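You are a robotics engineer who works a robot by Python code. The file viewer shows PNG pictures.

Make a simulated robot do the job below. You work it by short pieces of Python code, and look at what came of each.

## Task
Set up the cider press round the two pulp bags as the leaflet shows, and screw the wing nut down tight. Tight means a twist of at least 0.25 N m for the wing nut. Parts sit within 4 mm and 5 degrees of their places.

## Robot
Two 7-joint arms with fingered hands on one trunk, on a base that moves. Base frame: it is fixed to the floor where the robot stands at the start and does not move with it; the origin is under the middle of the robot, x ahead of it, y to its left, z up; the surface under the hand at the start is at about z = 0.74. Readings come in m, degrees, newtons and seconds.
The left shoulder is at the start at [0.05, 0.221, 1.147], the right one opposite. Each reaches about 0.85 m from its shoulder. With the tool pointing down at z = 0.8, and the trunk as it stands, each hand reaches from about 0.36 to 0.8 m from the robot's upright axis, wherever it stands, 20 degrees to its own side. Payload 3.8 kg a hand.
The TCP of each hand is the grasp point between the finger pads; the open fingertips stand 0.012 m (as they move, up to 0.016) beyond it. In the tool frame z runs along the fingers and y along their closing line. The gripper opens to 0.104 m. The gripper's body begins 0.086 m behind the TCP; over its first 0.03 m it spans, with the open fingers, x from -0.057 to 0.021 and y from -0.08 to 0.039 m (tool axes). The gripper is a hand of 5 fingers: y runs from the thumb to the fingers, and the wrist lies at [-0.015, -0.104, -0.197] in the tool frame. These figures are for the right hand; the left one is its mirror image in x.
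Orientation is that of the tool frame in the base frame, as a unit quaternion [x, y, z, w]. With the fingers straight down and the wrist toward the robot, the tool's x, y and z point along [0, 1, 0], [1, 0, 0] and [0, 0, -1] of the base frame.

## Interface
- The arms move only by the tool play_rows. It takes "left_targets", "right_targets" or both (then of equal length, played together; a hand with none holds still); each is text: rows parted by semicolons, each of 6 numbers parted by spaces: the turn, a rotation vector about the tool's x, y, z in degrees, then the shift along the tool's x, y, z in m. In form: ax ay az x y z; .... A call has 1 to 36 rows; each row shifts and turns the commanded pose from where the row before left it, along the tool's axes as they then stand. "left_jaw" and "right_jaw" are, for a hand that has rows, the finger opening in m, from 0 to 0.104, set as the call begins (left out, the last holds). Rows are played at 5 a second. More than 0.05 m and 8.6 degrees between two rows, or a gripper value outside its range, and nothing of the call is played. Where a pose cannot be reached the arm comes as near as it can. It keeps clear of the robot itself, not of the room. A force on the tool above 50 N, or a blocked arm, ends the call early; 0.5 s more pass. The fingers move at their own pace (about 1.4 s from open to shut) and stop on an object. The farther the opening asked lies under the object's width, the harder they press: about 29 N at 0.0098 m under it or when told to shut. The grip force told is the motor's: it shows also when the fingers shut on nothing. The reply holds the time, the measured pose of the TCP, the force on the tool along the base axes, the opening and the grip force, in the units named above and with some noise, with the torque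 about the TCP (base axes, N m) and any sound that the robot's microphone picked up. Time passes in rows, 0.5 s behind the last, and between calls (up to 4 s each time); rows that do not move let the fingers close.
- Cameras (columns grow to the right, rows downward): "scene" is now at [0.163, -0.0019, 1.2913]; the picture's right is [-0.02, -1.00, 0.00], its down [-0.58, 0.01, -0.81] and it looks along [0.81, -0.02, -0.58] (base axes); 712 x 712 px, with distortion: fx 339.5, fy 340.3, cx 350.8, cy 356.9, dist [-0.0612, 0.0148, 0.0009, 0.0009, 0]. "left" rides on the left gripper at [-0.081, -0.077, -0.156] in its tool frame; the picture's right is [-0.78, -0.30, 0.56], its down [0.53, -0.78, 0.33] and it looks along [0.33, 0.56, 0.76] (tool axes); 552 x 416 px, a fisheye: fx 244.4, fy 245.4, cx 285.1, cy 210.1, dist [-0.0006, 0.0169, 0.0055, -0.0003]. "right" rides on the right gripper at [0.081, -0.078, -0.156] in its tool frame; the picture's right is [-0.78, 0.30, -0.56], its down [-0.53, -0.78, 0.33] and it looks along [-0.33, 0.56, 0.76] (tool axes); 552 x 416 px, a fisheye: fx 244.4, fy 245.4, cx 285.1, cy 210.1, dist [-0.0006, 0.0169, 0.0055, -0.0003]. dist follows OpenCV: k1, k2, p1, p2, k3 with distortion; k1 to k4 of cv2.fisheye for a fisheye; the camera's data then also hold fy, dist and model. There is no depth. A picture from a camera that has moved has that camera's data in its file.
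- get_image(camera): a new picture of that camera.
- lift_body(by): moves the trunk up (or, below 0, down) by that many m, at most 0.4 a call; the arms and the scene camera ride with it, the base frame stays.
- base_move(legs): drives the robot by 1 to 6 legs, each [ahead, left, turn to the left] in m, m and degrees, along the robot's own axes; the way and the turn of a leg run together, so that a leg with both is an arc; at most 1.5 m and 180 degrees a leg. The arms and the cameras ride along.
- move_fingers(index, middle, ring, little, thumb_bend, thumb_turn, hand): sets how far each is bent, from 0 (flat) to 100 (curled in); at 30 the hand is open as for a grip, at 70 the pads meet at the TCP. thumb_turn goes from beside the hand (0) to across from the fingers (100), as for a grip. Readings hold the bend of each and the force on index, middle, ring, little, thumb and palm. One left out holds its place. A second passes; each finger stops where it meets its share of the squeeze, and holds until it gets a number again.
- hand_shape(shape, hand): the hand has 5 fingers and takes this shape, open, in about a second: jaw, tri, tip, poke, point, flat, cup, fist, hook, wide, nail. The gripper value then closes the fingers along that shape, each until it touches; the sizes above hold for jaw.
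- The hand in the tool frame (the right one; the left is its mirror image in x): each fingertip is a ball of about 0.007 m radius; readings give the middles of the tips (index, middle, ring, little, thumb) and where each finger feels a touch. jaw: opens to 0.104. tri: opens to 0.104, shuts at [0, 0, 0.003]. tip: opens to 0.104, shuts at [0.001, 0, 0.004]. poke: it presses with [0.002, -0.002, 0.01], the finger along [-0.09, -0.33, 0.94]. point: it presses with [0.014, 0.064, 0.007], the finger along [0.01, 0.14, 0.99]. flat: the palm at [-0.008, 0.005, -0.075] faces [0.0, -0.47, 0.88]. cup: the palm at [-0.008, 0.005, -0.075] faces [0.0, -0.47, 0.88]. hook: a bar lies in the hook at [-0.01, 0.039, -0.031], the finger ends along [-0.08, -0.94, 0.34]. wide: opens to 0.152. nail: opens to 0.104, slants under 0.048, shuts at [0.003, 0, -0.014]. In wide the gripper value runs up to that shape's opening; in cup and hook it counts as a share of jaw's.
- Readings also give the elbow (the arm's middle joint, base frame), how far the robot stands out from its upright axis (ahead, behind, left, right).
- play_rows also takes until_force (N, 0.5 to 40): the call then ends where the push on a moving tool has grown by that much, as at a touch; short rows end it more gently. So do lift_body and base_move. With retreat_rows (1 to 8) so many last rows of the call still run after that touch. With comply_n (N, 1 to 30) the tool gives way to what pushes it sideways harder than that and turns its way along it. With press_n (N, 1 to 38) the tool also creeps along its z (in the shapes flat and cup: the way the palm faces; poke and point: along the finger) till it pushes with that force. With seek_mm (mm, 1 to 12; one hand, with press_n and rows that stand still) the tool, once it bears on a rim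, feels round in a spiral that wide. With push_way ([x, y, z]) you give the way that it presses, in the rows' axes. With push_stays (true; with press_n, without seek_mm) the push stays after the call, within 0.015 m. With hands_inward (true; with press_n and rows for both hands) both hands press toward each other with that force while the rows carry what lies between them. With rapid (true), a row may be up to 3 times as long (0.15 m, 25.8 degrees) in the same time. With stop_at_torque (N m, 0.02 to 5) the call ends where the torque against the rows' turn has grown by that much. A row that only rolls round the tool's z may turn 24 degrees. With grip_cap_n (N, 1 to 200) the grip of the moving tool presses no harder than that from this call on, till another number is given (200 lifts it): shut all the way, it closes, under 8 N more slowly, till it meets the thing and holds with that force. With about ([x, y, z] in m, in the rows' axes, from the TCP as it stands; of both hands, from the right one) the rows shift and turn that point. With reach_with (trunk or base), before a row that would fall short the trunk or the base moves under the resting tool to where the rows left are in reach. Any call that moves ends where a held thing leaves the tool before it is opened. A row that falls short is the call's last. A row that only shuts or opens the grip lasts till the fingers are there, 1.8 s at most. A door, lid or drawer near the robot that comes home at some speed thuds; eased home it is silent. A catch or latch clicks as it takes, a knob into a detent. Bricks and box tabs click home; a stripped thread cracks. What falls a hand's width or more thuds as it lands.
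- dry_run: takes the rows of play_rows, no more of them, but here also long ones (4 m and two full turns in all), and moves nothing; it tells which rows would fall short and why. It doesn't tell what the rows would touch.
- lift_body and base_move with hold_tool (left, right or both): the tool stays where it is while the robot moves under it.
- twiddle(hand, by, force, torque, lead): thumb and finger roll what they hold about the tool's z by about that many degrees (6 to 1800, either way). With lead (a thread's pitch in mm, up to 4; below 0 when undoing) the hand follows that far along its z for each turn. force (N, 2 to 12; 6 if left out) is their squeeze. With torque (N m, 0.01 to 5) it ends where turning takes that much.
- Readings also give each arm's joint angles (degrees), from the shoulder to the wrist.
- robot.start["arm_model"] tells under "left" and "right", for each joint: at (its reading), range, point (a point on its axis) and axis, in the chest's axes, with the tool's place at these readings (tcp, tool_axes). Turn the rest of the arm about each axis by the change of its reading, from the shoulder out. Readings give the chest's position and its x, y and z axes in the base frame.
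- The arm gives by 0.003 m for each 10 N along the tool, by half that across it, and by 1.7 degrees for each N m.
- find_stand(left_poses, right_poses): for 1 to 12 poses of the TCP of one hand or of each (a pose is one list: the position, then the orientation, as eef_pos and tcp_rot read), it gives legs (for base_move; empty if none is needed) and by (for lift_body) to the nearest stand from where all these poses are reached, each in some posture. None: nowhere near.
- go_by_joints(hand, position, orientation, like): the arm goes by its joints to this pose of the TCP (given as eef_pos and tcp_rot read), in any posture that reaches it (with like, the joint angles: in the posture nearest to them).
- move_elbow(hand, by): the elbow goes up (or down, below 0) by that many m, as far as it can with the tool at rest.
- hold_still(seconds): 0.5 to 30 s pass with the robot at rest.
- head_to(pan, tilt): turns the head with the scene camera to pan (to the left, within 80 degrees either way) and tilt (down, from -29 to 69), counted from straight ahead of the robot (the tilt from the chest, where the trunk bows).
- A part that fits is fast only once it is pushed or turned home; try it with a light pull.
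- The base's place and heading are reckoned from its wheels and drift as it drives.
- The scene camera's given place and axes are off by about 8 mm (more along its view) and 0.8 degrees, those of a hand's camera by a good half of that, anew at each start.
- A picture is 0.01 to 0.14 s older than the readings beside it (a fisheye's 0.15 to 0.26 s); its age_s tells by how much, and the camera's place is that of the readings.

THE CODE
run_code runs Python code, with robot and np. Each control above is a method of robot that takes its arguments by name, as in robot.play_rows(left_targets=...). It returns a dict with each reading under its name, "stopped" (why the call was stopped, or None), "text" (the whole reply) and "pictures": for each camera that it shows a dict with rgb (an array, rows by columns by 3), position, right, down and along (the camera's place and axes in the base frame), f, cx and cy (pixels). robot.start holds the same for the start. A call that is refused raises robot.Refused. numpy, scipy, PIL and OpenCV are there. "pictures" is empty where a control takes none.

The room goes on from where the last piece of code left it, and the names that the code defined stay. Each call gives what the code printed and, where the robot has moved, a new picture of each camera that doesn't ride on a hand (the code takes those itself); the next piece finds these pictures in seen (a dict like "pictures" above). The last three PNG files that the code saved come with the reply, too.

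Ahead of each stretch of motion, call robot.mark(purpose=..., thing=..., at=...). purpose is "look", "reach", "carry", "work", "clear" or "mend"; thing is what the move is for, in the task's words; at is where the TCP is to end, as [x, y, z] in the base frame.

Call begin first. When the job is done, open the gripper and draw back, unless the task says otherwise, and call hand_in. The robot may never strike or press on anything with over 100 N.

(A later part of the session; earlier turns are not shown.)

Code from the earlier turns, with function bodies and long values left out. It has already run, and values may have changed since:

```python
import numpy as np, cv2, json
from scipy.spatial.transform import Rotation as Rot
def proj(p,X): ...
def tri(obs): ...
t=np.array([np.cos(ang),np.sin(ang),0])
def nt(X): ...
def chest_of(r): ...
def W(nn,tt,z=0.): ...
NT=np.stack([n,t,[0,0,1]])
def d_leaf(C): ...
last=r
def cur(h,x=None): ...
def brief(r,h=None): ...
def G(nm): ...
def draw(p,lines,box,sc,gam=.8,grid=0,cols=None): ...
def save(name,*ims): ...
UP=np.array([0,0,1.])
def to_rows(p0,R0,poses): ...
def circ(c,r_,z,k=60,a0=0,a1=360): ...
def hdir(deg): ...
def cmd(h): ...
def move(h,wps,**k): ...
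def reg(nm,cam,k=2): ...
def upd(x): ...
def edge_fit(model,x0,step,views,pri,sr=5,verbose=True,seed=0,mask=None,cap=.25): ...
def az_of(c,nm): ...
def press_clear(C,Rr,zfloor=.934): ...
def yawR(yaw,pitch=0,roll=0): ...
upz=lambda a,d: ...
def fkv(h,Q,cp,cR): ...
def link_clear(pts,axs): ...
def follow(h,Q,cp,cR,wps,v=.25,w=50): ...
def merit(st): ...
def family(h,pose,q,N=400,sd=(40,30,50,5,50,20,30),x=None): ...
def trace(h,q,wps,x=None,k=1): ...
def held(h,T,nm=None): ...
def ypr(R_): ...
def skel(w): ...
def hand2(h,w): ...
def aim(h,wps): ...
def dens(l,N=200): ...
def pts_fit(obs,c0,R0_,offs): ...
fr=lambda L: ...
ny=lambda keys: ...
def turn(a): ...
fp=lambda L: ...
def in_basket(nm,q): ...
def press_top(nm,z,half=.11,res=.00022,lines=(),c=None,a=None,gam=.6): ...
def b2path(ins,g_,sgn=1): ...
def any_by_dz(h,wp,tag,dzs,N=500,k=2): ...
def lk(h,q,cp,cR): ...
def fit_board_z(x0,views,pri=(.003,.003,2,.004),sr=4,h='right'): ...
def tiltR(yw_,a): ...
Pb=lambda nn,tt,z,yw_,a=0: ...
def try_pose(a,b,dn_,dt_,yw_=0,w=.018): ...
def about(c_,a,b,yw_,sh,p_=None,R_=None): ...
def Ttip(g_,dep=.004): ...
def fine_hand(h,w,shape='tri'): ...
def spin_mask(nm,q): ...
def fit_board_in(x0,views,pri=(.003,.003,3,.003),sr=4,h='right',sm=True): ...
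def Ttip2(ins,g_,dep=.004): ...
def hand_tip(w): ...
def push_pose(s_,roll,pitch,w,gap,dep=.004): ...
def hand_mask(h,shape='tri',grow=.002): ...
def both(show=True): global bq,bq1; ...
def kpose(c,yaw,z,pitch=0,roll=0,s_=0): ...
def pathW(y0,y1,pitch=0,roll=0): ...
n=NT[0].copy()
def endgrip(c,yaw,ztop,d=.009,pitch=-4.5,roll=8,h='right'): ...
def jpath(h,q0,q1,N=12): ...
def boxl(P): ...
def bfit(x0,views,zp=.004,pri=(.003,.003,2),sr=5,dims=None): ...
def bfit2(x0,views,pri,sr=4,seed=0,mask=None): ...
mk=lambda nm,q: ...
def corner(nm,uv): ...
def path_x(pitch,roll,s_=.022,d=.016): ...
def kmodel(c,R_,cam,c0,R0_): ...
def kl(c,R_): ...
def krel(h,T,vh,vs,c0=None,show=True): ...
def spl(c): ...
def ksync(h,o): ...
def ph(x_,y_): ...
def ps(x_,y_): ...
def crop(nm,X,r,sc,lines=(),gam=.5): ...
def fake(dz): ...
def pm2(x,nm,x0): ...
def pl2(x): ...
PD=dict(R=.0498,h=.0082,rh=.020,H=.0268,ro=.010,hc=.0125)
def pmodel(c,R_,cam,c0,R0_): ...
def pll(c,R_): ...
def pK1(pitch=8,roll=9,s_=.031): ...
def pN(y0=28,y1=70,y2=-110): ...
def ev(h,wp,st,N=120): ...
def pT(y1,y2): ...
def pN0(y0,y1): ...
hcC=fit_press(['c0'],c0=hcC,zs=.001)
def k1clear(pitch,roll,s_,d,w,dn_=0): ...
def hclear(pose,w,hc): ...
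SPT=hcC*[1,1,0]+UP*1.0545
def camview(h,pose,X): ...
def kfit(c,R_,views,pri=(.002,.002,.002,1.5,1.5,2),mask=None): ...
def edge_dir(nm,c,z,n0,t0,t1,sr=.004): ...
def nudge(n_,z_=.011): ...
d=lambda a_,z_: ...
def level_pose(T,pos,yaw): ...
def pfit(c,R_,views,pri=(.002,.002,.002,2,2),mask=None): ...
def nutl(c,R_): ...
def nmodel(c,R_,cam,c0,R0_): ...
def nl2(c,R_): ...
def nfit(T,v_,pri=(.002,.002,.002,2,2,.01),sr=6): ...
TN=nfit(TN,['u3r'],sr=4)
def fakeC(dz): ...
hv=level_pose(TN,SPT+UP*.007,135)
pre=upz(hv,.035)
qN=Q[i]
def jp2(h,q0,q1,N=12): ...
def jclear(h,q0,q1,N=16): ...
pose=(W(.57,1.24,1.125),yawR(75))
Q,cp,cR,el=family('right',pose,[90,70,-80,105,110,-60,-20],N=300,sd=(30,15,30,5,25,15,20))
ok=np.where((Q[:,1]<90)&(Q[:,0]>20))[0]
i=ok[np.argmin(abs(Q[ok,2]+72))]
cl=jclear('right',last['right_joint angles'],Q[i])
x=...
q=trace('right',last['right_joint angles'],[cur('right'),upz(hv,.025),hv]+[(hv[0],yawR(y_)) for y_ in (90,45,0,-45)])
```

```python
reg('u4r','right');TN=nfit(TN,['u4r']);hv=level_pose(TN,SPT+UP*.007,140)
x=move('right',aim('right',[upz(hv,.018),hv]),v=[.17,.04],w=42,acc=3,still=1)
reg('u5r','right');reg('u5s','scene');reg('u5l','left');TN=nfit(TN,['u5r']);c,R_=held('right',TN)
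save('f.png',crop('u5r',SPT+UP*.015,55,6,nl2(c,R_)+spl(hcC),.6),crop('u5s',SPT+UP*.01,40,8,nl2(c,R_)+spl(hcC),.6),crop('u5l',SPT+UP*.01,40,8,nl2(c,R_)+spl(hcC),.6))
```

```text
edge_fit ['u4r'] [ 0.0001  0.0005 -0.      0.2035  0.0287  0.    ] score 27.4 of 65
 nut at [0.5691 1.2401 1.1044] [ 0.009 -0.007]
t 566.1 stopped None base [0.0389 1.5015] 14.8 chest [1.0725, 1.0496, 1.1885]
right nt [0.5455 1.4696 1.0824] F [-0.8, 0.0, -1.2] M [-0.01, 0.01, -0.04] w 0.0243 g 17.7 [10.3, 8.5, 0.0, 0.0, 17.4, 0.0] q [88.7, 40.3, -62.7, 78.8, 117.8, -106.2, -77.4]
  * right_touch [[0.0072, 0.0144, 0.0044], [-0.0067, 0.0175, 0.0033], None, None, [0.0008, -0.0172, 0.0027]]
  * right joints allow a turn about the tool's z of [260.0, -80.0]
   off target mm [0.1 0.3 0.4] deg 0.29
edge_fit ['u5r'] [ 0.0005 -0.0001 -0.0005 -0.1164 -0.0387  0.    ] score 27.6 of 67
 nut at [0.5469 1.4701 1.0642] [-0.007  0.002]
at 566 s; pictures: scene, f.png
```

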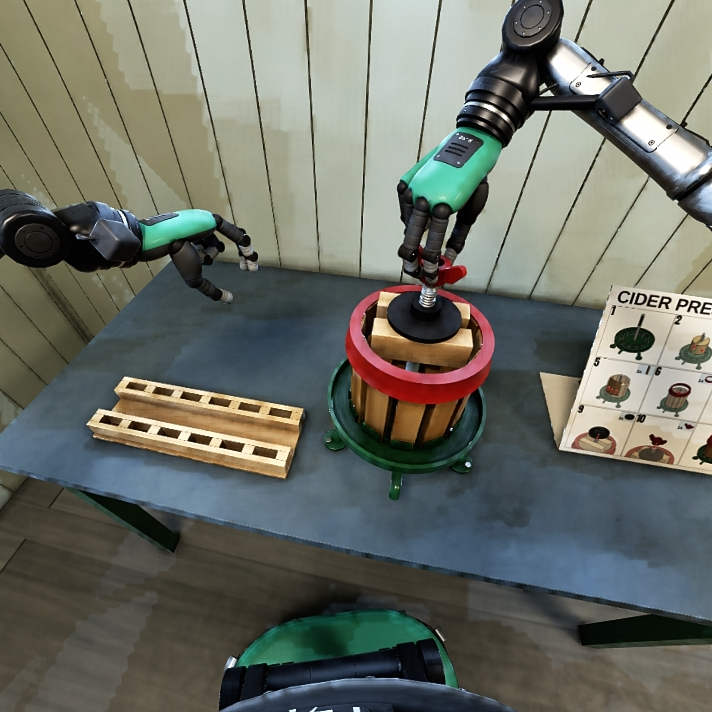

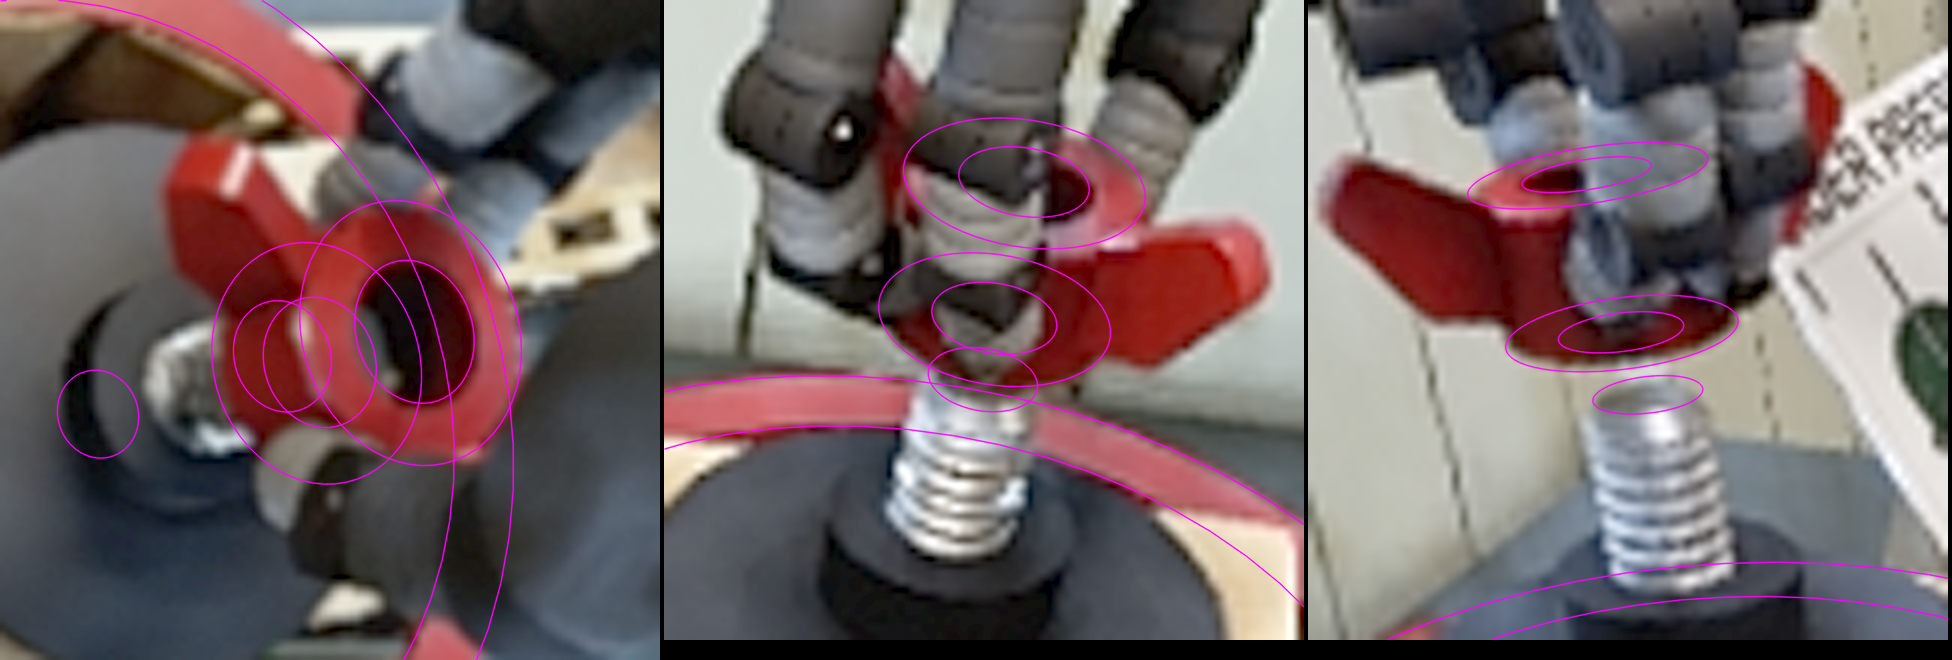

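```python
robot.mark(purpose='carry',thing='wing nut',at=list(SPT+UP*.015))
SX=W(.5448,1.4711);wp=[level_pose(TN,SX+UP*z_,140) for z_ in (1.059,1.044)]
x=move('right',aim('right',wp),v=[.012,.01],until_force=3)
reg('u6r','right');reg('u6s','scene');reg('u6l','left');TN=nfit(TN,['u6r']);c,R_=held('right',TN)
save('g.png',crop('u6r',SPT+UP*.01,55,6,nl2(c,R_),.6),crop('u6s',SPT+UP*.01,40,8,nl2(c,R_),.6),crop('u6l',SPT+UP*.01,40,8,nl2(c,R_),.6))
```

```text
t 568.8 stopped None base [0.0389 1.5015] 14.8 chest [1.0722, 1.0493, 1.1884]
right nt [0.5453 1.4695 1.0615] F [-2.4, -0.9, -2.2] M [0.08, 0.04, 0.03] w 0.0243 g 17.8 [10.7, 8.3, 0.0, 0.0, 17.5, 0.1] q [86.3, 41.1, -62.9, 80.3, 116.7, -104.5, -78.3]
  * right_touch [[0.0071, 0.0135, 0.0037], [-0.007, 0.0173, 0.0027], None, None, [0.0, -0.0181, 0.0029]]
  * right joints allow a turn about the tool's z of [260.0, -90.0]
   off target mm [ 2.2 -0.4 -0.1] deg 0.46
edge_fit ['u6r'] [-0.      0.0001 -0.0004 -0.595   0.1053  0.    ] score 27.1 of 68
 nut at [0.5466 1.47   1.0429] [-0.002  0.013]
at 569 s; pictures: scene, g.png
```

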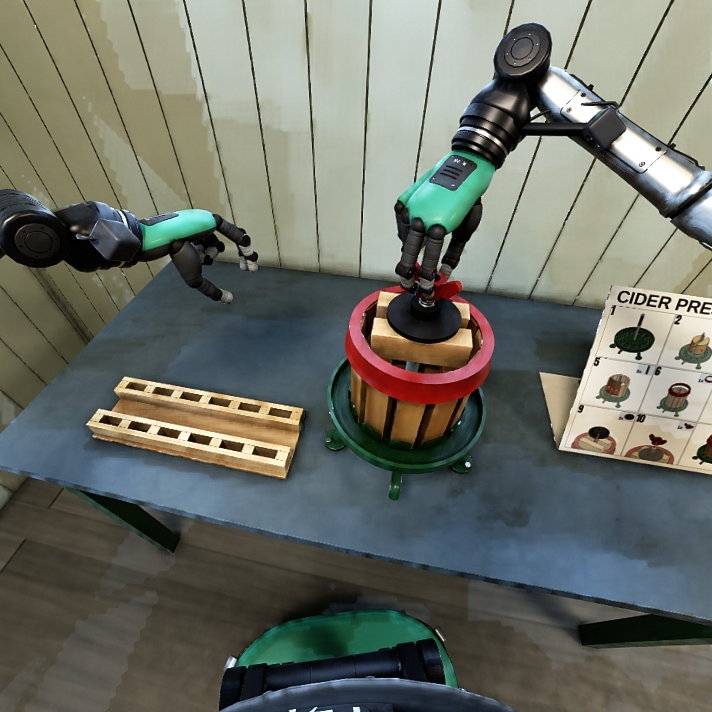

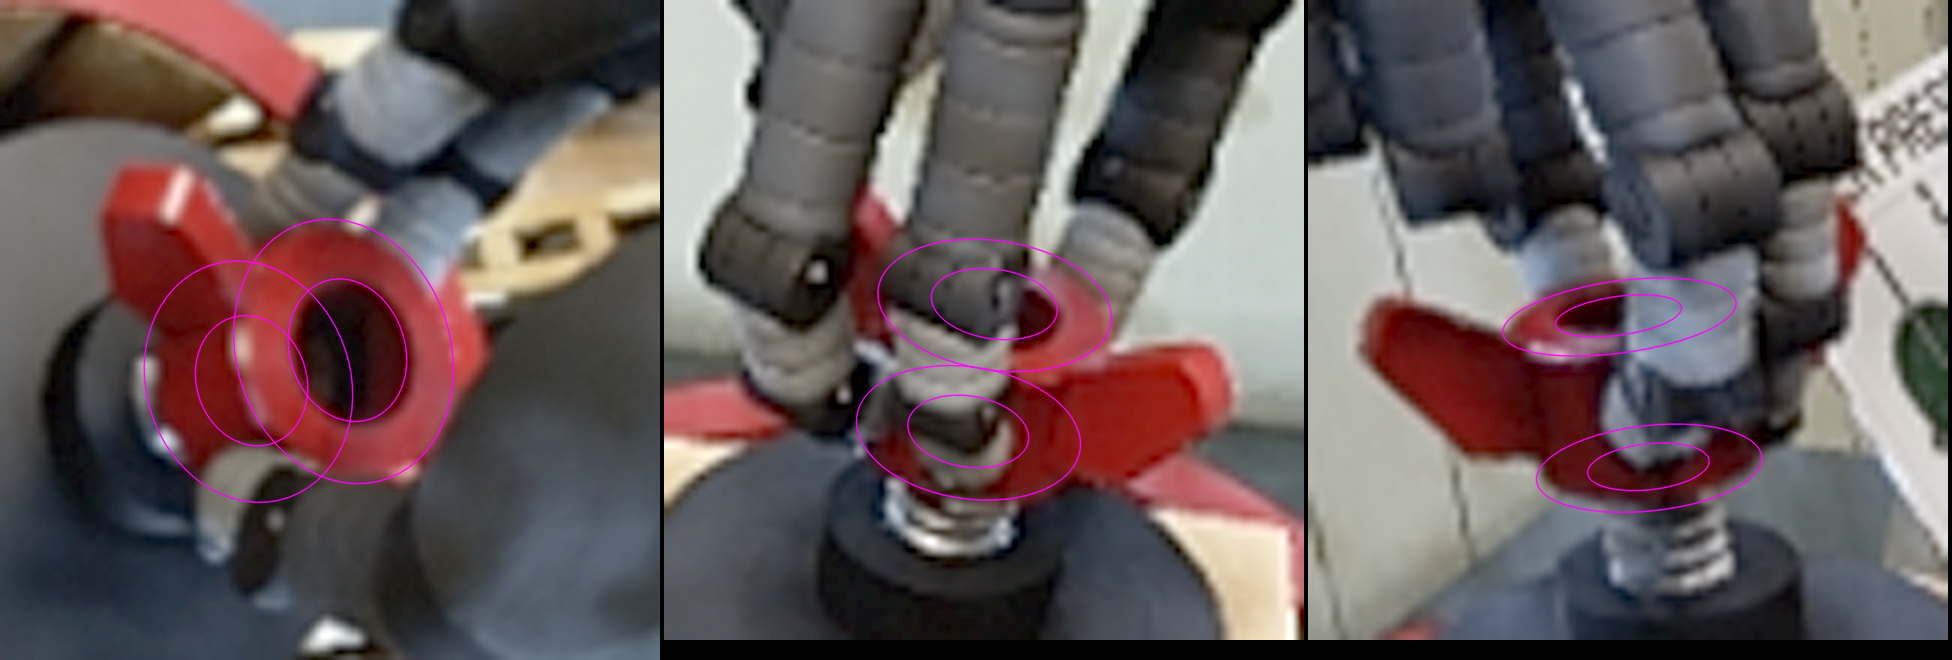

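```python
p0,R0=cmd('right');p1=p0-t*.0006-n*.0006
x=move('right',[(p1-UP*.002,R0),(p1-UP*.014,R0)],v=.008,until_force=3.5)
reg('u7r','right');reg('u7s','scene');reg('u7l','left');TN=nfit(TN,['u7r']);c,R_=held('right',TN);print(NT@np.array(x['right_contact_force']))
save('h.png',crop('u7r',SPT+UP*.005,55,6,nl2(c,R_),.6),crop('u7s',SPT+UP*.0,40,8,[],.6),crop('u7l',SPT+UP*.0,40,8,[],.6))
```

```text
t 570.0 stopped stopped in row 4 (right hand): the force on the tool changed by as much as was asked; the commanded pose now lies on the row's line, as far along as the tool got base [0.0389 1.5016] 14.8 chest [1.0729, 1.0494, 1.1885]
right nt [0.5448 1.4695 1.0612] F [1.6, -0.7, -0.3] M [0.02, 0.01, 0.06] w 0.0247 g 17.8 [9.1, 8.2, 0.0, 0.0, 17.4, 0.0] q [86.0, 41.3, -62.7, 80.5, 116.8, -104.6, -78.5]
  * right_touch [[0.007, 0.0148, 0.0047], [-0.0086, 0.0158, 0.0028], None, None, [-0.0002, -0.0179, 0.0033]]
  * right joints allow a turn about the tool's z of [260.0, -90.0]
  * stopped in row 4 (right hand) the force on the tool changed by as much as was asked; the commanded pose now lies on the row's line, as far along as the tool got
   off target mm [ 1.7 -0.1 13.2] deg 0.13
edge_fit ['u7r'] [ 0.0007  0.0005 -0.0003  0.0674 -0.2037  0.    ] score 27.2 of 68
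 nut at [0.5468 1.4704 1.0423] [-0.003  0.009]
[ 1.6372  0.6079 -0.3   ]
at 570 s; pictures: scene, h.png
```

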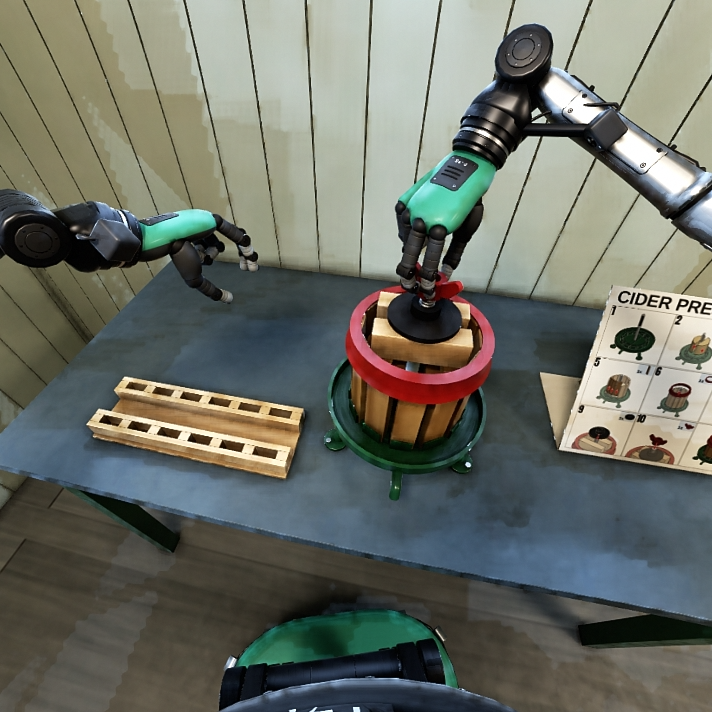

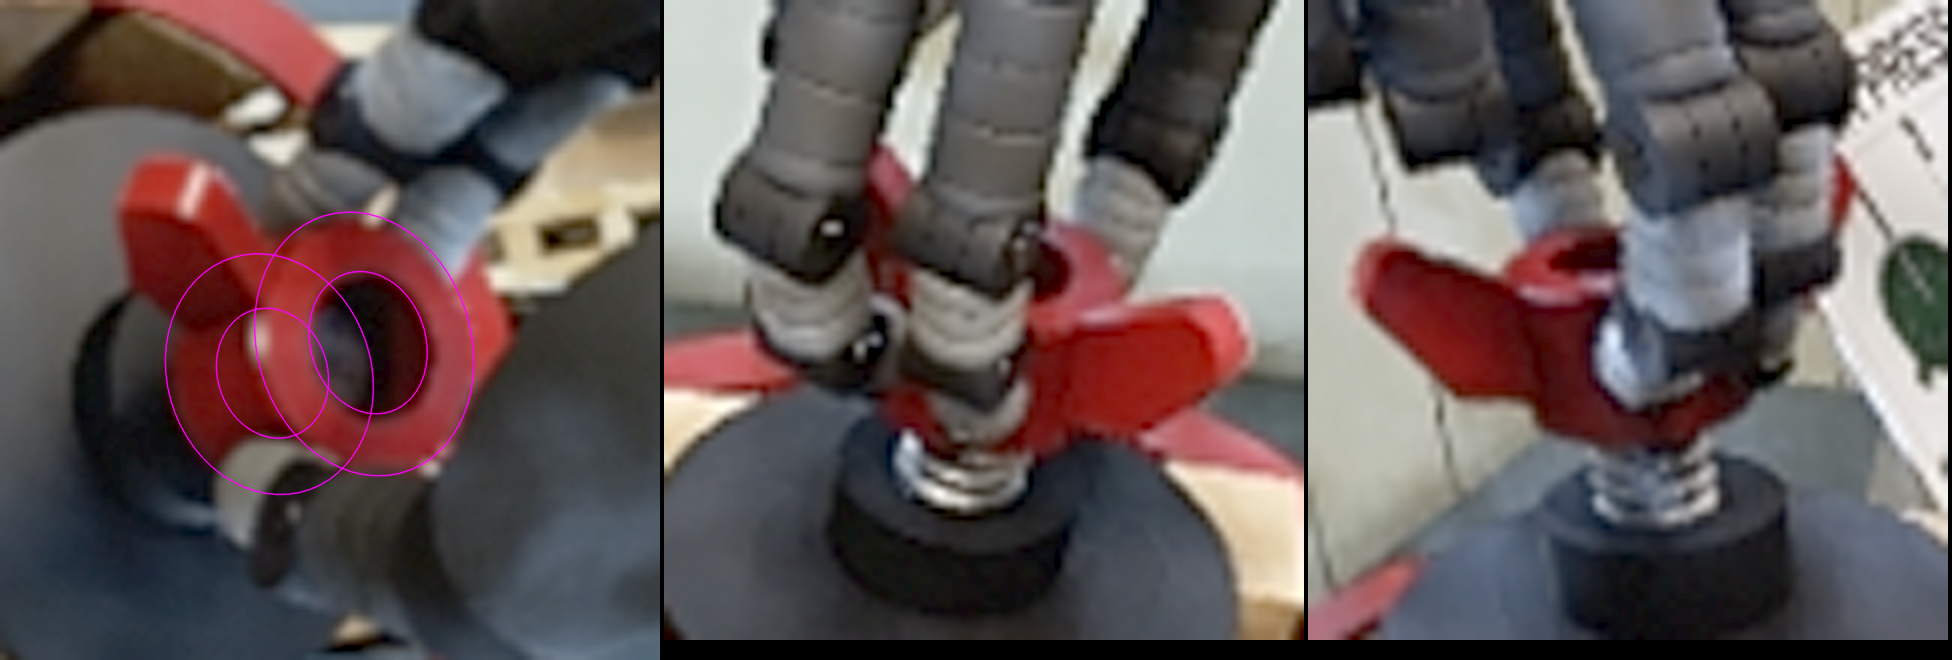

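```python
def twist_rows(deg,step=12,T=None,lead=0.):
    """clockwise seen from above, about the upright through the nut's middle"""
    p0,R0=cmd('right');c0=p0+R0@(TN[0] if T is None else T);N=max(1,int(np.ceil(abs(deg)/step)));poses=[]
    for k in range(1,N+1):
        Q_=turn(-deg*k/N);poses.append((c0+Q_@(p0-c0)-UP*lead*deg*k/N/360,Q_@R0))
    return to_rows(p0,R0,poses)
def st(x,h='right'):
    p_,R_=cur(h);print('t',x['time_s'],x['stopped'],'\n  tcp',nt(p_).round(4),'yaw',round(np.degrees(np.arctan2(R_[:,1]@t,R_[:,1]@n)),1),'tilt',(NT@R_[:,2])[:2].round(3),'F',(NT@np.array(x[h+'_contact_force'])).round(1),'M',(NT@np.array(x[h+'_moment'])).round(2),x[h+'_finger forces'],'q',x[h+'_joint angles'],[ (k,x[k]) for k in x if 'sound' in k or 'heard' in k])
robot.mark(purpose='work',thing='wing nut',at=list(SX+UP*1.046))
rows=twist_rows(80,8);print(rows[0])
x=upd(robot.play_rows(right_targets=';'.join(rows),press_n=3,stop_at_torque=.25));st(x);print(x['text'][:500])
reg('u8r','right');reg('u8s','scene');reg('u8l','left')
save('i.png',crop('u8r',SPT+UP*.005,55,6,[],.6),crop('u8s',SPT+UP*.0,40,8,[],.6),crop('u8l',SPT+UP*.0,40,8,[],.6))
```

```text
0.061 0.039 8.000 -0.00014 0.00027 -0.00000
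t 572.4 None 
  tcp [0.5436 1.4728 1.0608] yaw 60.5 tilt [ 0.002 -0.004] F [2.9 0.6 0.6] M [ 0.03 -0.06  0.05] [9.6, 8.9, 0.0, 0.0, 15.7, 0.0] q [82.0, 62.6, -61.7, 115.6, 87.0, -70.3, 6.3] []
time_s: 572.4
left_eef_pos: [1.5982, 0.8635, 1.0307]
left_tcp_rot: [0.956, 0.199, -0.066, 0.207]
left_contact_force: [-0.7, -0.1, 1.0]
left_moment: [0.02, 0.02, -0.04]
left_gripper_width: 0.0408
left_grip_force: 0.1
left_shape: tri
left_bend: [54.0, 54.0, 95.0, 96.0, 53.0, 100.0]
left_finger forces: [0.0, 0.0, 0.0, 0.0, 0.1, 0.1]
left_fingertips: [[-0.0096, 0.0273, 0.004], [0.0091, 0.0273, 0.004], [0.024, -0.0077, -0.056], [0.0358, -0.0084, -0.0619], [0.0003, -0.027, 0.003]]
left_joint angles: [
at 572 s; pictures: scene, i.png
```

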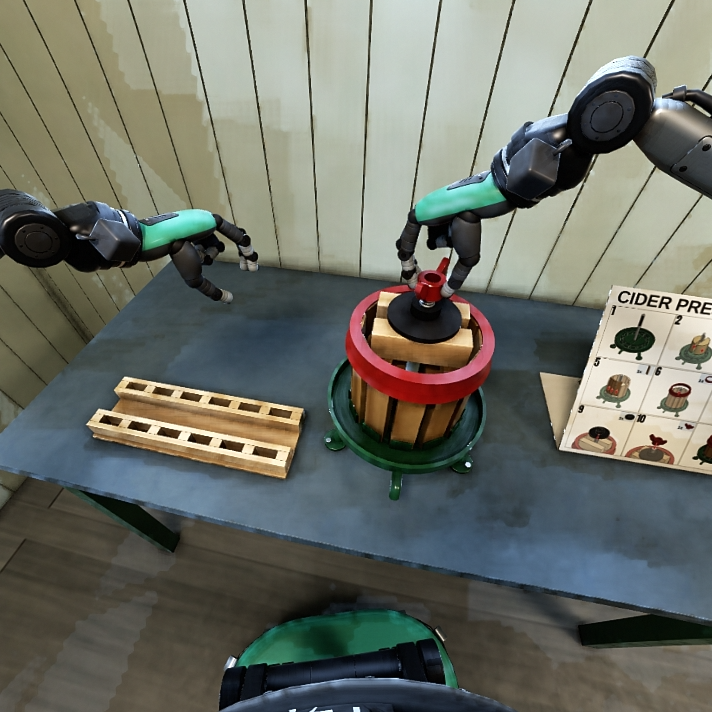

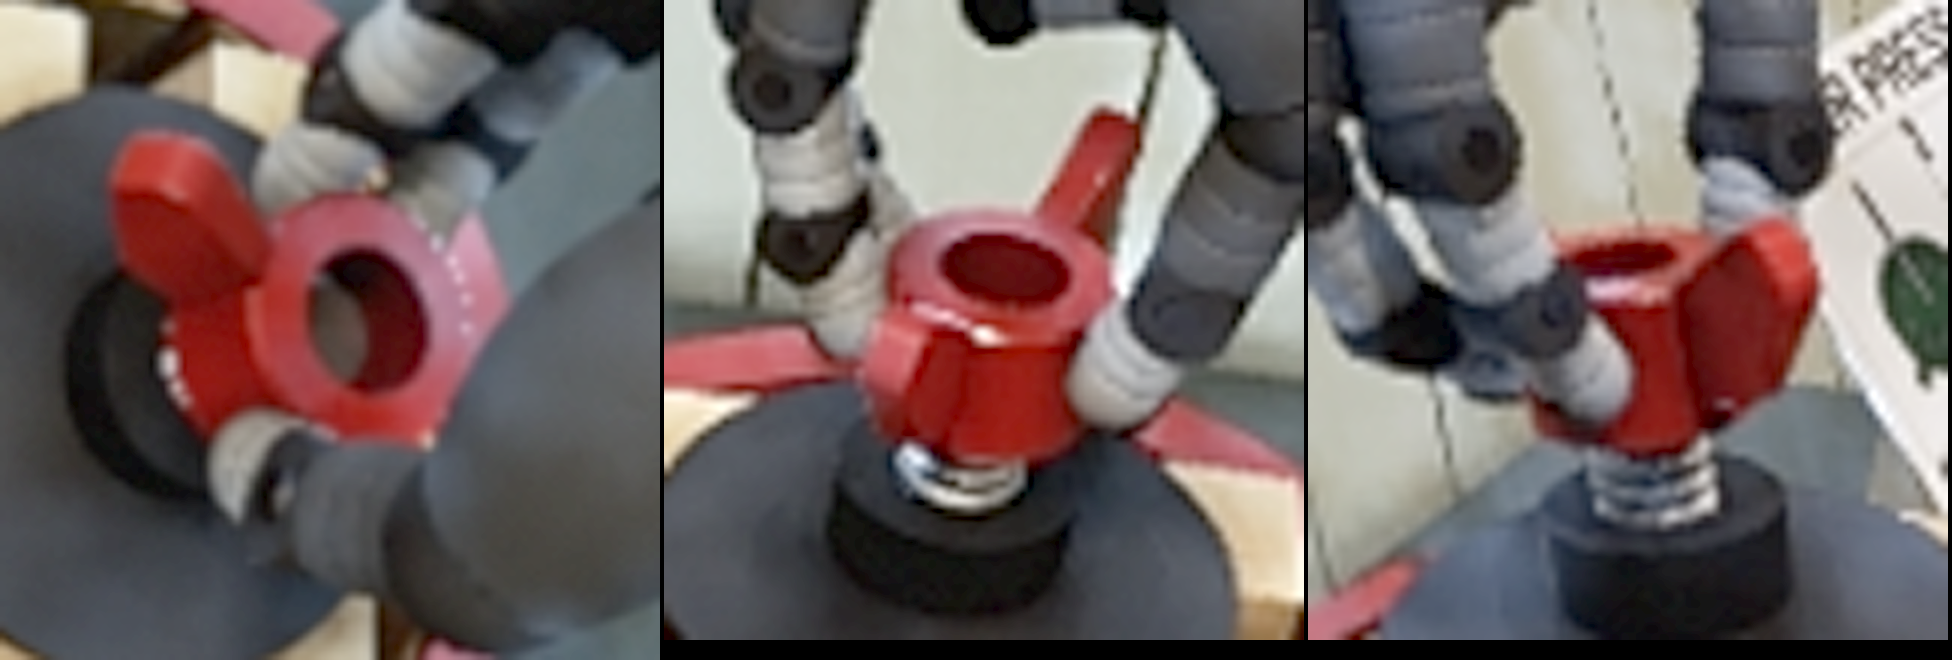

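```python
rows=twist_rows(88,8);p0,R0=cmd('right');v_=R0.T@(n*.0008);r0=[float(a_) for a_ in rows[0].split()];r0[3:]=np.array(r0[3:])+v_;rows[0]=' '.join(f'{a_:.5f}' for a_ in r0)
print(robot.dry_run(right_targets=';'.join(rows))['text'][:100])
x=upd(robot.play_rows(right_targets=';'.join(rows),press_n=3,stop_at_torque=.25));st(x)
reg('u9r','right');reg('u9s','scene');reg('u9l','left')
save('j.png',crop('u9r',SPT+UP*.005,55,6,[],.6),crop('u9s',SPT+UP*.0,40,8,[],.6),crop('u9l',SPT+UP*.0,40,8,[],.6))
```

```text
every row is in reach
right fingertips at the last pose, as now bent (base frame): [[1.43, 0.666, 1.
t 575.0 None 
  tcp [0.5473 1.4718 1.0595] yaw -27.7 tilt [-0.006 -0.001] F [2.4 1.4 2.9] M [ 0.01 -0.02  0.07] [10.9, 8.4, 0.0, 0.1, 16.8, 0.0] q [92.8, 42.1, -74.5, 115.6, 57.1, -116.3, 103.4] []
at 575 s; pictures: scene, j.png
```

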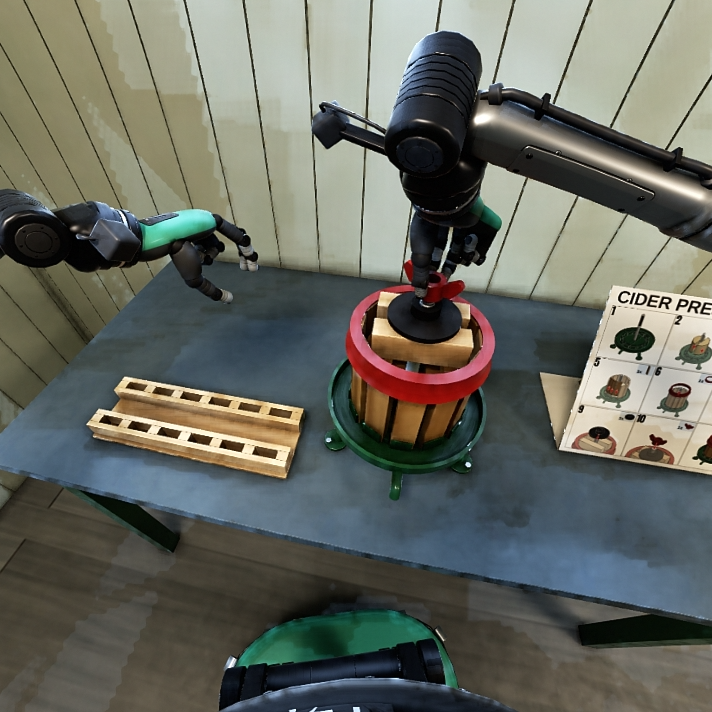

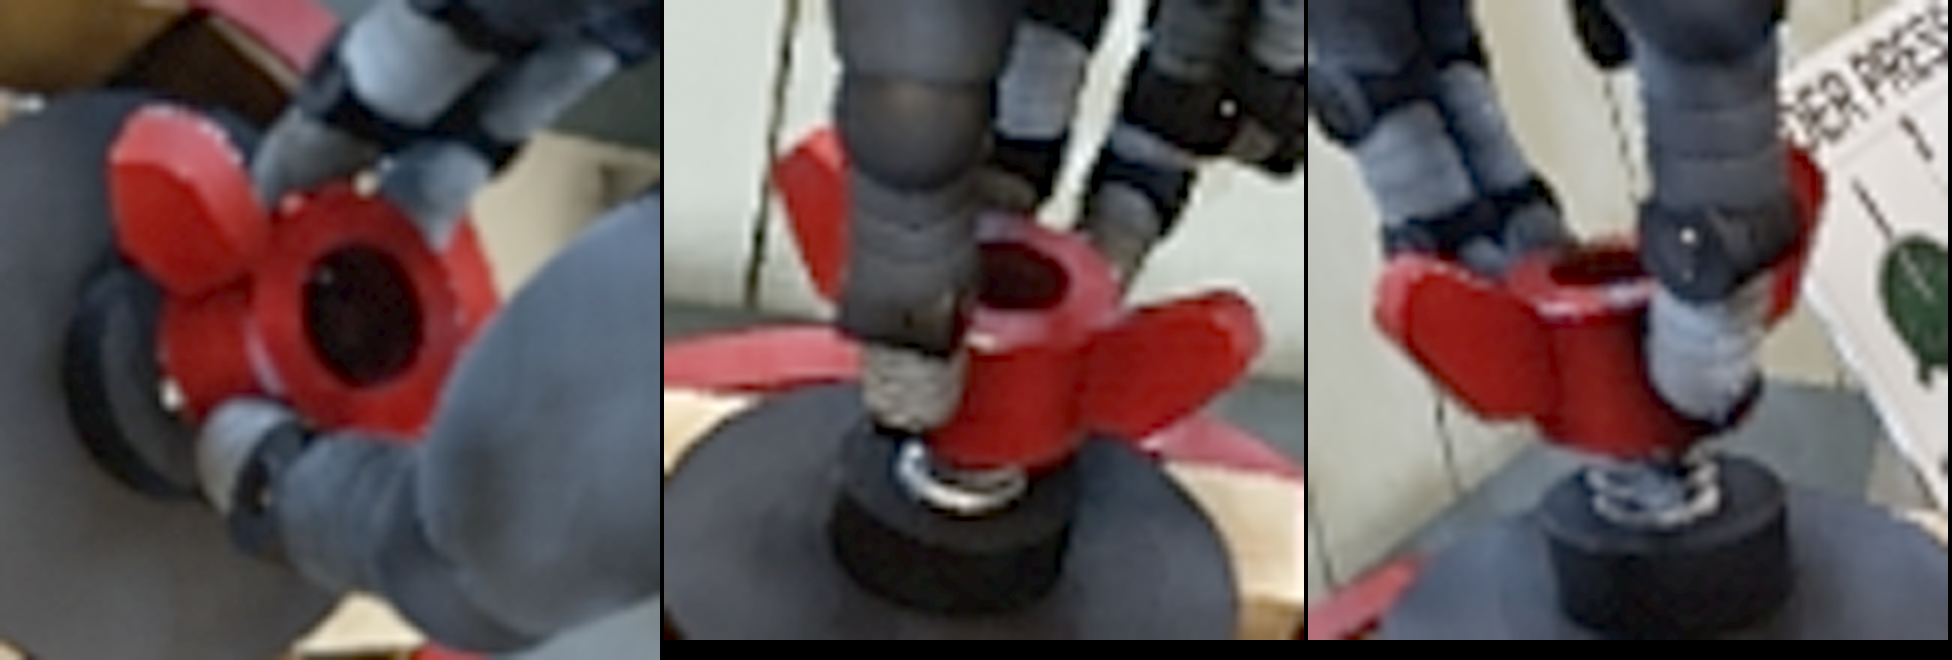

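```python
robot.mark(purpose='reach',thing='wing nut',at=list(SX+UP*1.06))
p0,R0=cmd('right');Rp=yawR(50,-8,0);tipP=np.array([.014,.063,0.])
x=upd(robot.play_rows(right_targets=';'.join(to_rows(p0,R0,[(p0+UP*.001,R0),(p0+UP*.002,R0),(p0+UP*.002,R0)])),right_jaw=.052));print(x['right_gripper_width'],x['right_finger forces'])
p0,R0=cmd('right');hovP=(SX+hdir(-20)*.033+UP*1.095-Rp@tipP,Rp);print(nt(hovP[0]))
x=move('right',[(p0+UP*.036,R0),hovP],v=[.1,.1],w=42)
x=upd(robot.hand_shape(shape='point',hand='right'));x=upd(robot.hold_still(seconds=.5));brief(x,'right');print(x['right_bend'],x['right_fingertips'])
reg('w1r','right');reg('w1s','scene');reg('w1l','left')
save('k.png',draw(G('w1r'),[],(170,110,400,370),3,.6),crop('w1s',SPT+UP*.04,80,5,[],.6),crop('w1l',SPT+UP*.03,80,5,[],.6))
```

```text
0.0464 [0.0, 0.1, 0.1, 0.0, 0.1, 0.0]
[0.5464 1.403  1.1038]
t 579.2 stopped None base [0.0389 1.5016] 14.8 chest [1.0725, 1.0505, 1.1899]
right nt [0.5481 1.4037 1.1032] F [-0.2, -0.2, 0.0] M [-0.02, 0.0, -0.01] w 0.0526 g 0.1 [0.1, 0.0, 0.0, 0.1, 0.0, 0.0] q [102.1, 68.6, -75.2, 112.4, 95.0, -79.5, 10.4]
  * right joints allow a turn about the tool's z of [170.0, -130.0]
   off target mm [ 1.7  0.7 -0.6] deg 0.15
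t 581.3 stopped None base [0.0389 1.5016] 14.8 chest [1.0724, 1.0505, 1.1899]
right nt [0.5481 1.4039 1.1034] F [0.6, -0.3, -0.3] M [-0.02, 0.0, -0.02] w 0.0 g 0.1 [0.0, 0.0, 0.0, 0.0, 0.1, 0.0] q [102.1, 68.6, -75.2, 112.5, 95.0, -79.6, 10.6]
  * left_mean force [0.24, -0.2, -0.04]
  * right_mean force [0.09, 0.02, 0.21]
[28.0, 100.0, 100.0, 100.0, 100.0, 87.0] [[0.0131, 0.0628, -0.0001], [-0.0102, -0.0064, -0.0568], [-0.0234, -0.01, -0.0613], [-0.0373, -0.0088, -0.0667], [0.0185, 0.0304, -0.0269]]
at 581 s; pictures: scene
```

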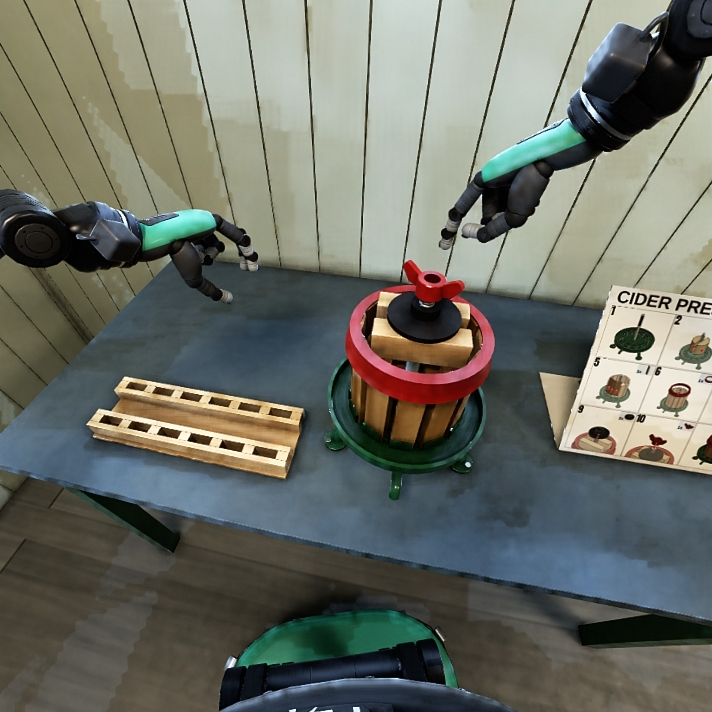

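View /workdir/runs/start0/k.png

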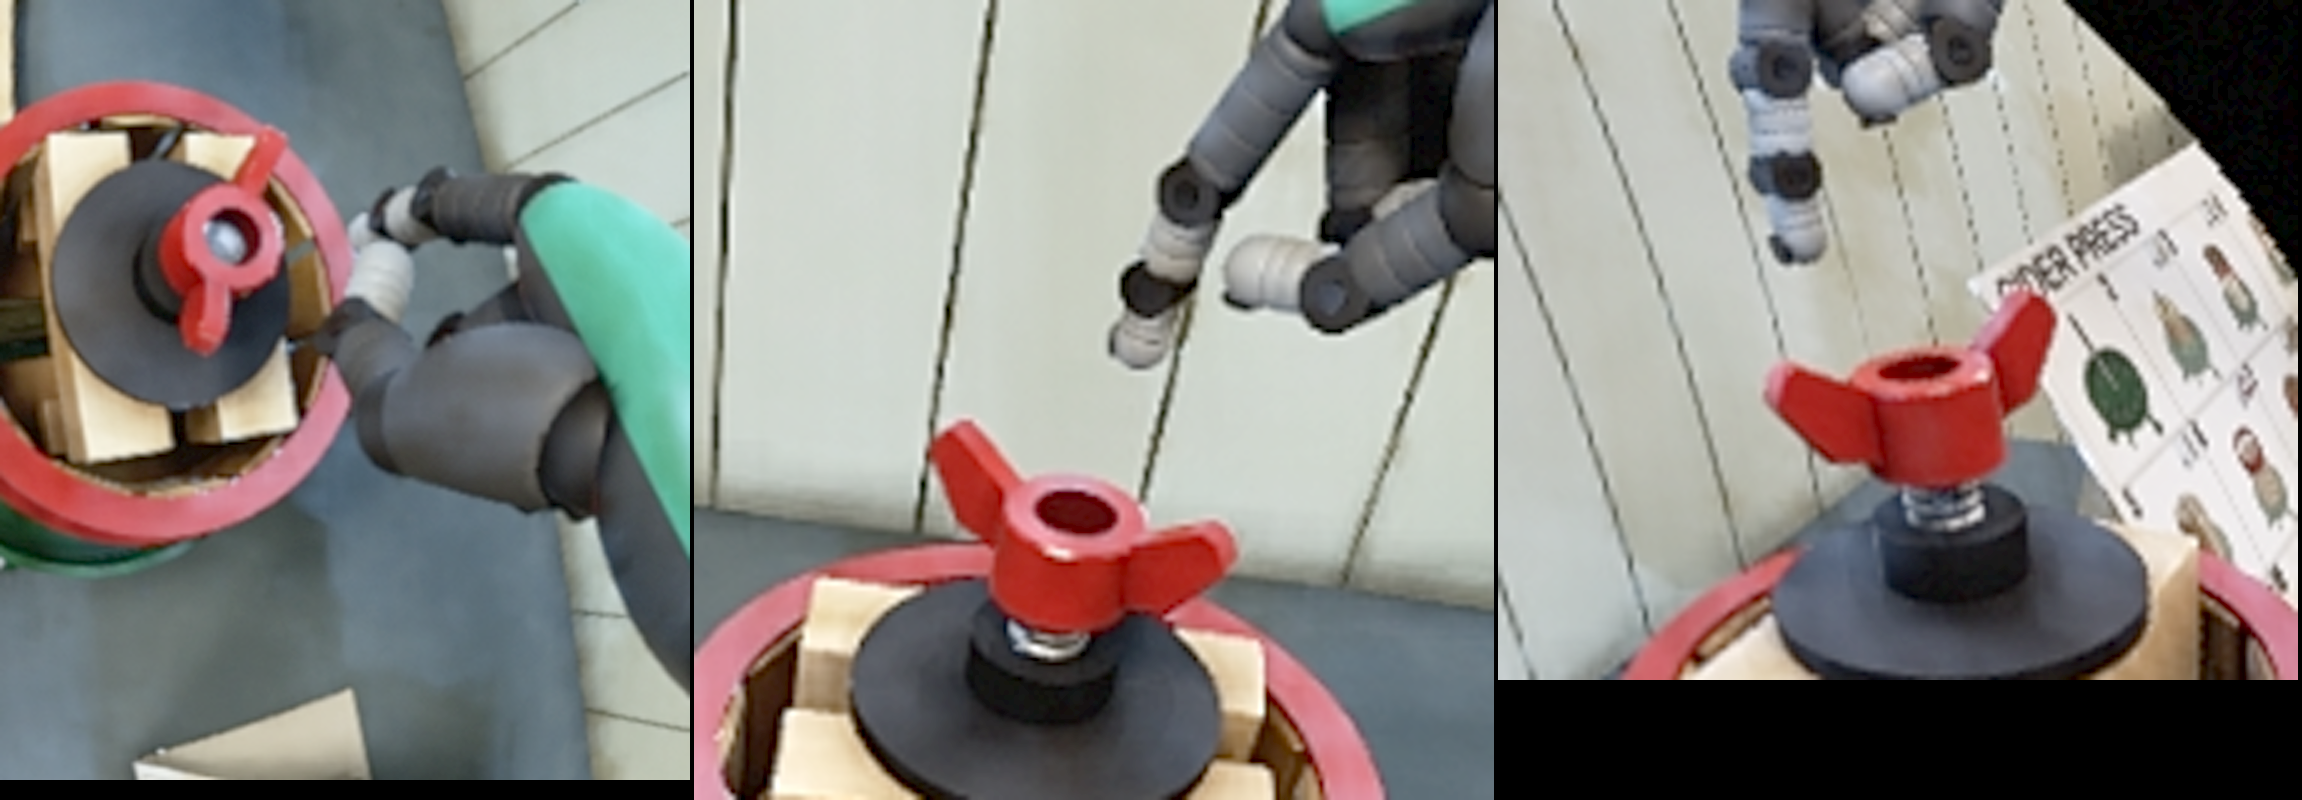

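```python
def cpx(nm,X,r,sc,off,xy):
    u=proj(G(nm),np.array([X]))[0].astype(int);return (max(0,u[0]-r)+(xy[0]-off)/sc-.5,max(0,u[1]-r)+xy[1]/sc-.5)
S_=lambda xy:(G('w1s'),*cpx('w1s',SPT+UP*.04,80,5,694,xy));L_=lambda xy:(G('w1l'),*cpx('w1l',SPT+UP*.03,80,5,1498,xy))
pts={}
for nm_,a_,b_ in (('hole',(1077,512),(1922,368)),('idx',(1141,340),(1798,236)),('thumb',(1255,270),(1872,88)),('IP',(1333,295),(1960,50)),('wingL',(952,432),(1778,378)),('wingR',(1222,538),(2040,302))):
    X,e=tri([S_(a_),L_(b_)]);pts[nm_]=X;print(nm_,nt(X).round(4),np.round(e,4))
p_,R_=cur('right');print('idx by arm',nt(p_+R_@np.array(last['right_fingertips'][0])).round(4))
d_=pts['wingL']-pts['wingR'];wd=np.degrees(np.arctan2(d_@t,d_@n));print('wing dir',wd,np.linalg.norm(d_))
def stack_model(x,nm,x0):
    c=W(x[0],x[1]);az=az_of(W(x0[0],x0[1]),nm)
    return [(circ(c,.0178,x[2],13,az-40,az+40),1.5),(circ(c,.0096,x[3],21),1.),(circ(c,.0178,x[3],13,az-40,az+40),.7),(circ(c,.0178,x[3],13,az+140,az+220),1.)]
xs=edge_fit(stack_model,[.545,1.471,1.041,1.064],[.001]*4,['w1s','w1l'],[.002,.002,.003,.003],4)
c0_=W(.5446,1.4705,1.0015);cp_,Rp_=pfit(c0_,np.eye(3),['w1s','w1l']);print('plate',nt(cp_).round(4),ypr(Rp_)[1],'hub top',cp_[2]+PD['H'])
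ln=pll(cp_,Rp_)+[circ(W(xs[0],xs[1]),.0178,xs[2]),circ(W(xs[0],xs[1]),.0178,xs[3]),circ(W(xs[0],xs[1]),.0096,xs[3])]
save('l.png',crop('w1s',SPT-UP*.01,45,9,ln,.5),crop('w1l',SPT-UP*.01,45,9,ln,.5))
```

```text
hole [0.5448 1.4698 1.0643] [0.0004 0.0004]
idx [0.5769 1.459  1.0949] [0.0001 0.0001]
thumb [0.5549 1.4412 1.126 ] [0.0002 0.0002]
IP [0.5363 1.4277 1.1307] [0.0001 0.0001]
wingL [0.5644 1.5021 1.072 ] [0.0002 0.0002]
wingR [0.526  1.4381 1.0723] [0.0015 0.0015]
idx by arm [0.5781 1.4599 1.0947]
wing dir 58.98743571490558 0.07464472020025466
edge_fit ['w1s', 'w1l'] [0.5451 1.4708 1.0405 1.0639] score 25.4 of 112
edge_fit ['w1s', 'w1l'] [-0.0002 -0.0007 -0.0018 -0.0421 -0.1453] score 76.7 of 210
plate [0.5444 1.4698 0.9997] [-0.003  0.001] hub top 1.0265475397682113
at 581 s; pictures: l.png
```

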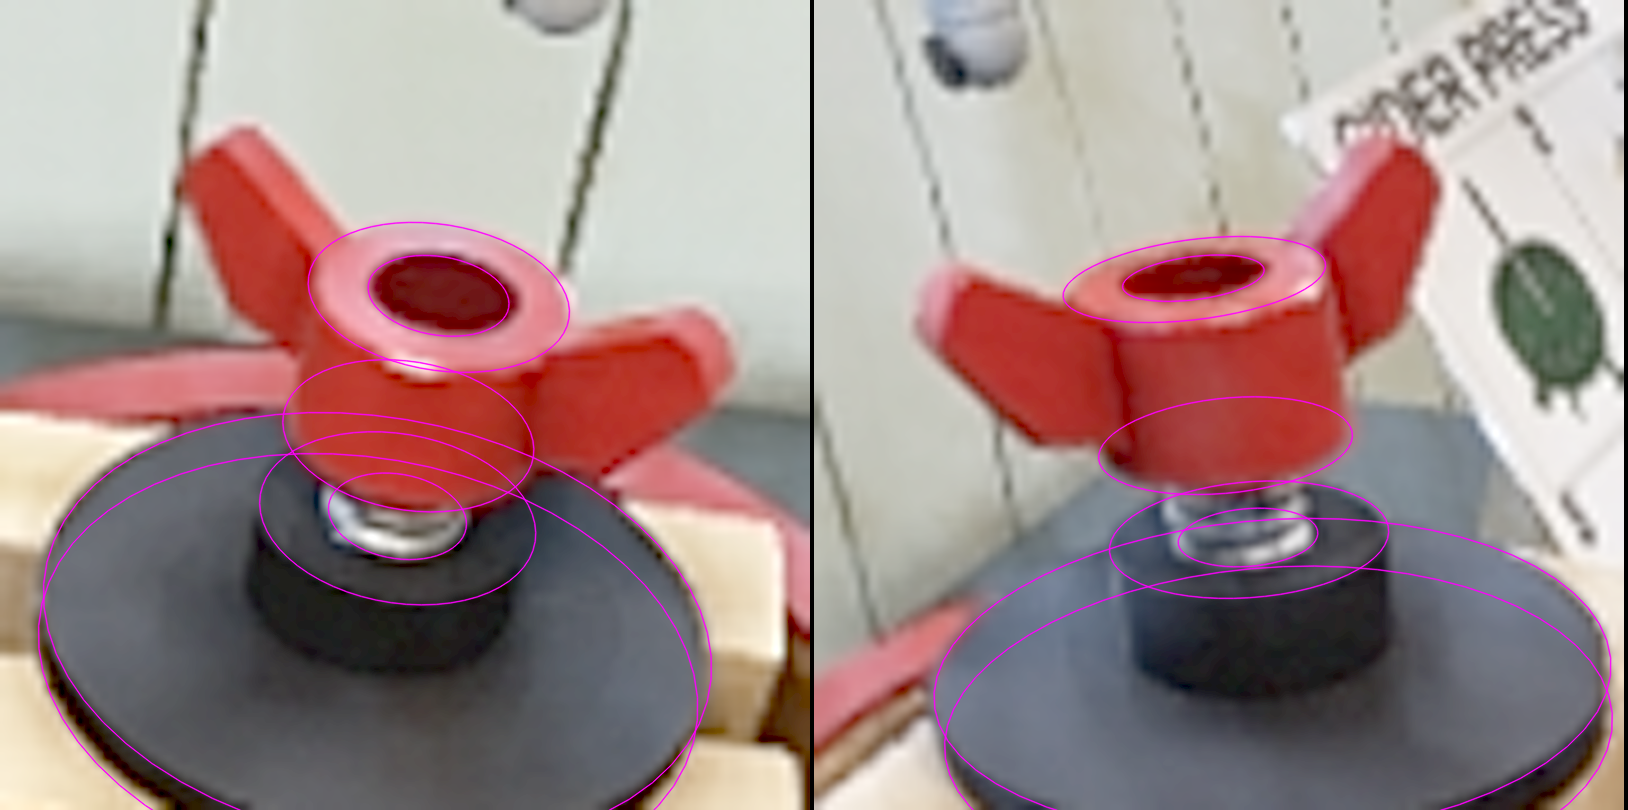

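```python
robot.mark(purpose='work',thing='wing nut',at=list(SX+UP*1.05))
tipP=np.array(last['right_fingertips'][0]);AXS=W(.546,1.471);Rp=yawR(50,-8,0)
def spin_poses(a0,a1,z0,pitch,r=.034,step=36,lead_from=None):
    N=int(np.ceil((a0-a1)/step))+1;u=np.r_[.5,np.ones(N-2),.5];A=a0+(a1-a0)*np.cumsum(u)/u.sum();lf=a0 if lead_from is None else lead_from
    return [(AXS+hdir(a_)*r+UP*(z0-pitch*max(0,lf-a_)/360)-Rp@tipP,Rp) for a_ in A]
p0,R0=cmd('right');dn_=[(AXS+hdir(-20-a_)*.033+UP*z_-Rp@tipP,Rp) for a_,z_ in ((0,1.087),(3,1.073),(10,1.063),(22,1.060))]
ANG=-100-360;poses=aim('right',dn_+spin_poses(-42,ANG,1.060,.0034,lead_from=-100))
x=upd(robot.play_rows(right_targets=';'.join(to_rows(p0,R0,poses))));st(x);print(x['right_fingertips'][0],x.get('right_touch'))
def look(tag):
    reg(tag+'r','right');reg(tag+'s','scene');reg(tag+'l','left')
    save(tag+'.png',crop(tag+'r',SPT,70,4,[],.6),crop(tag+'s',SPT,50,6,[],.6),crop(tag+'l',SPT,50,6,[],.6))
look('w2');xs2=edge_fit(stack_model,[xs[0],xs[1],xs[2]-.0034,xs[3]-.0034],[.001]*4,['w2s','w2l'],[.001,.001,.003,.003],4)
```

```text
t 585.2 None 
  tcp [0.5088 1.3845 1.0668] yaw 49.9 tilt [-0.09  -0.105] F [3.1 0.2 1.5] M [ 0.08  0.01 -0.11] [2.1, 0.0, 0.0, 0.0, 0.0, 0.0] q [94.7, 78.2, -73.3, 123.8, 93.0, -74.7, 11.9] []
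[0.0118, 0.0631, -0.0006] [[0.0173, 0.0584, -0.0136], None, None, None, None]
edge_fit ['w2s', 'w2l'] [0.545  1.4707 1.0371 1.0599] score 24.8 of 112
at 585 s; pictures: scene, w2.png
```

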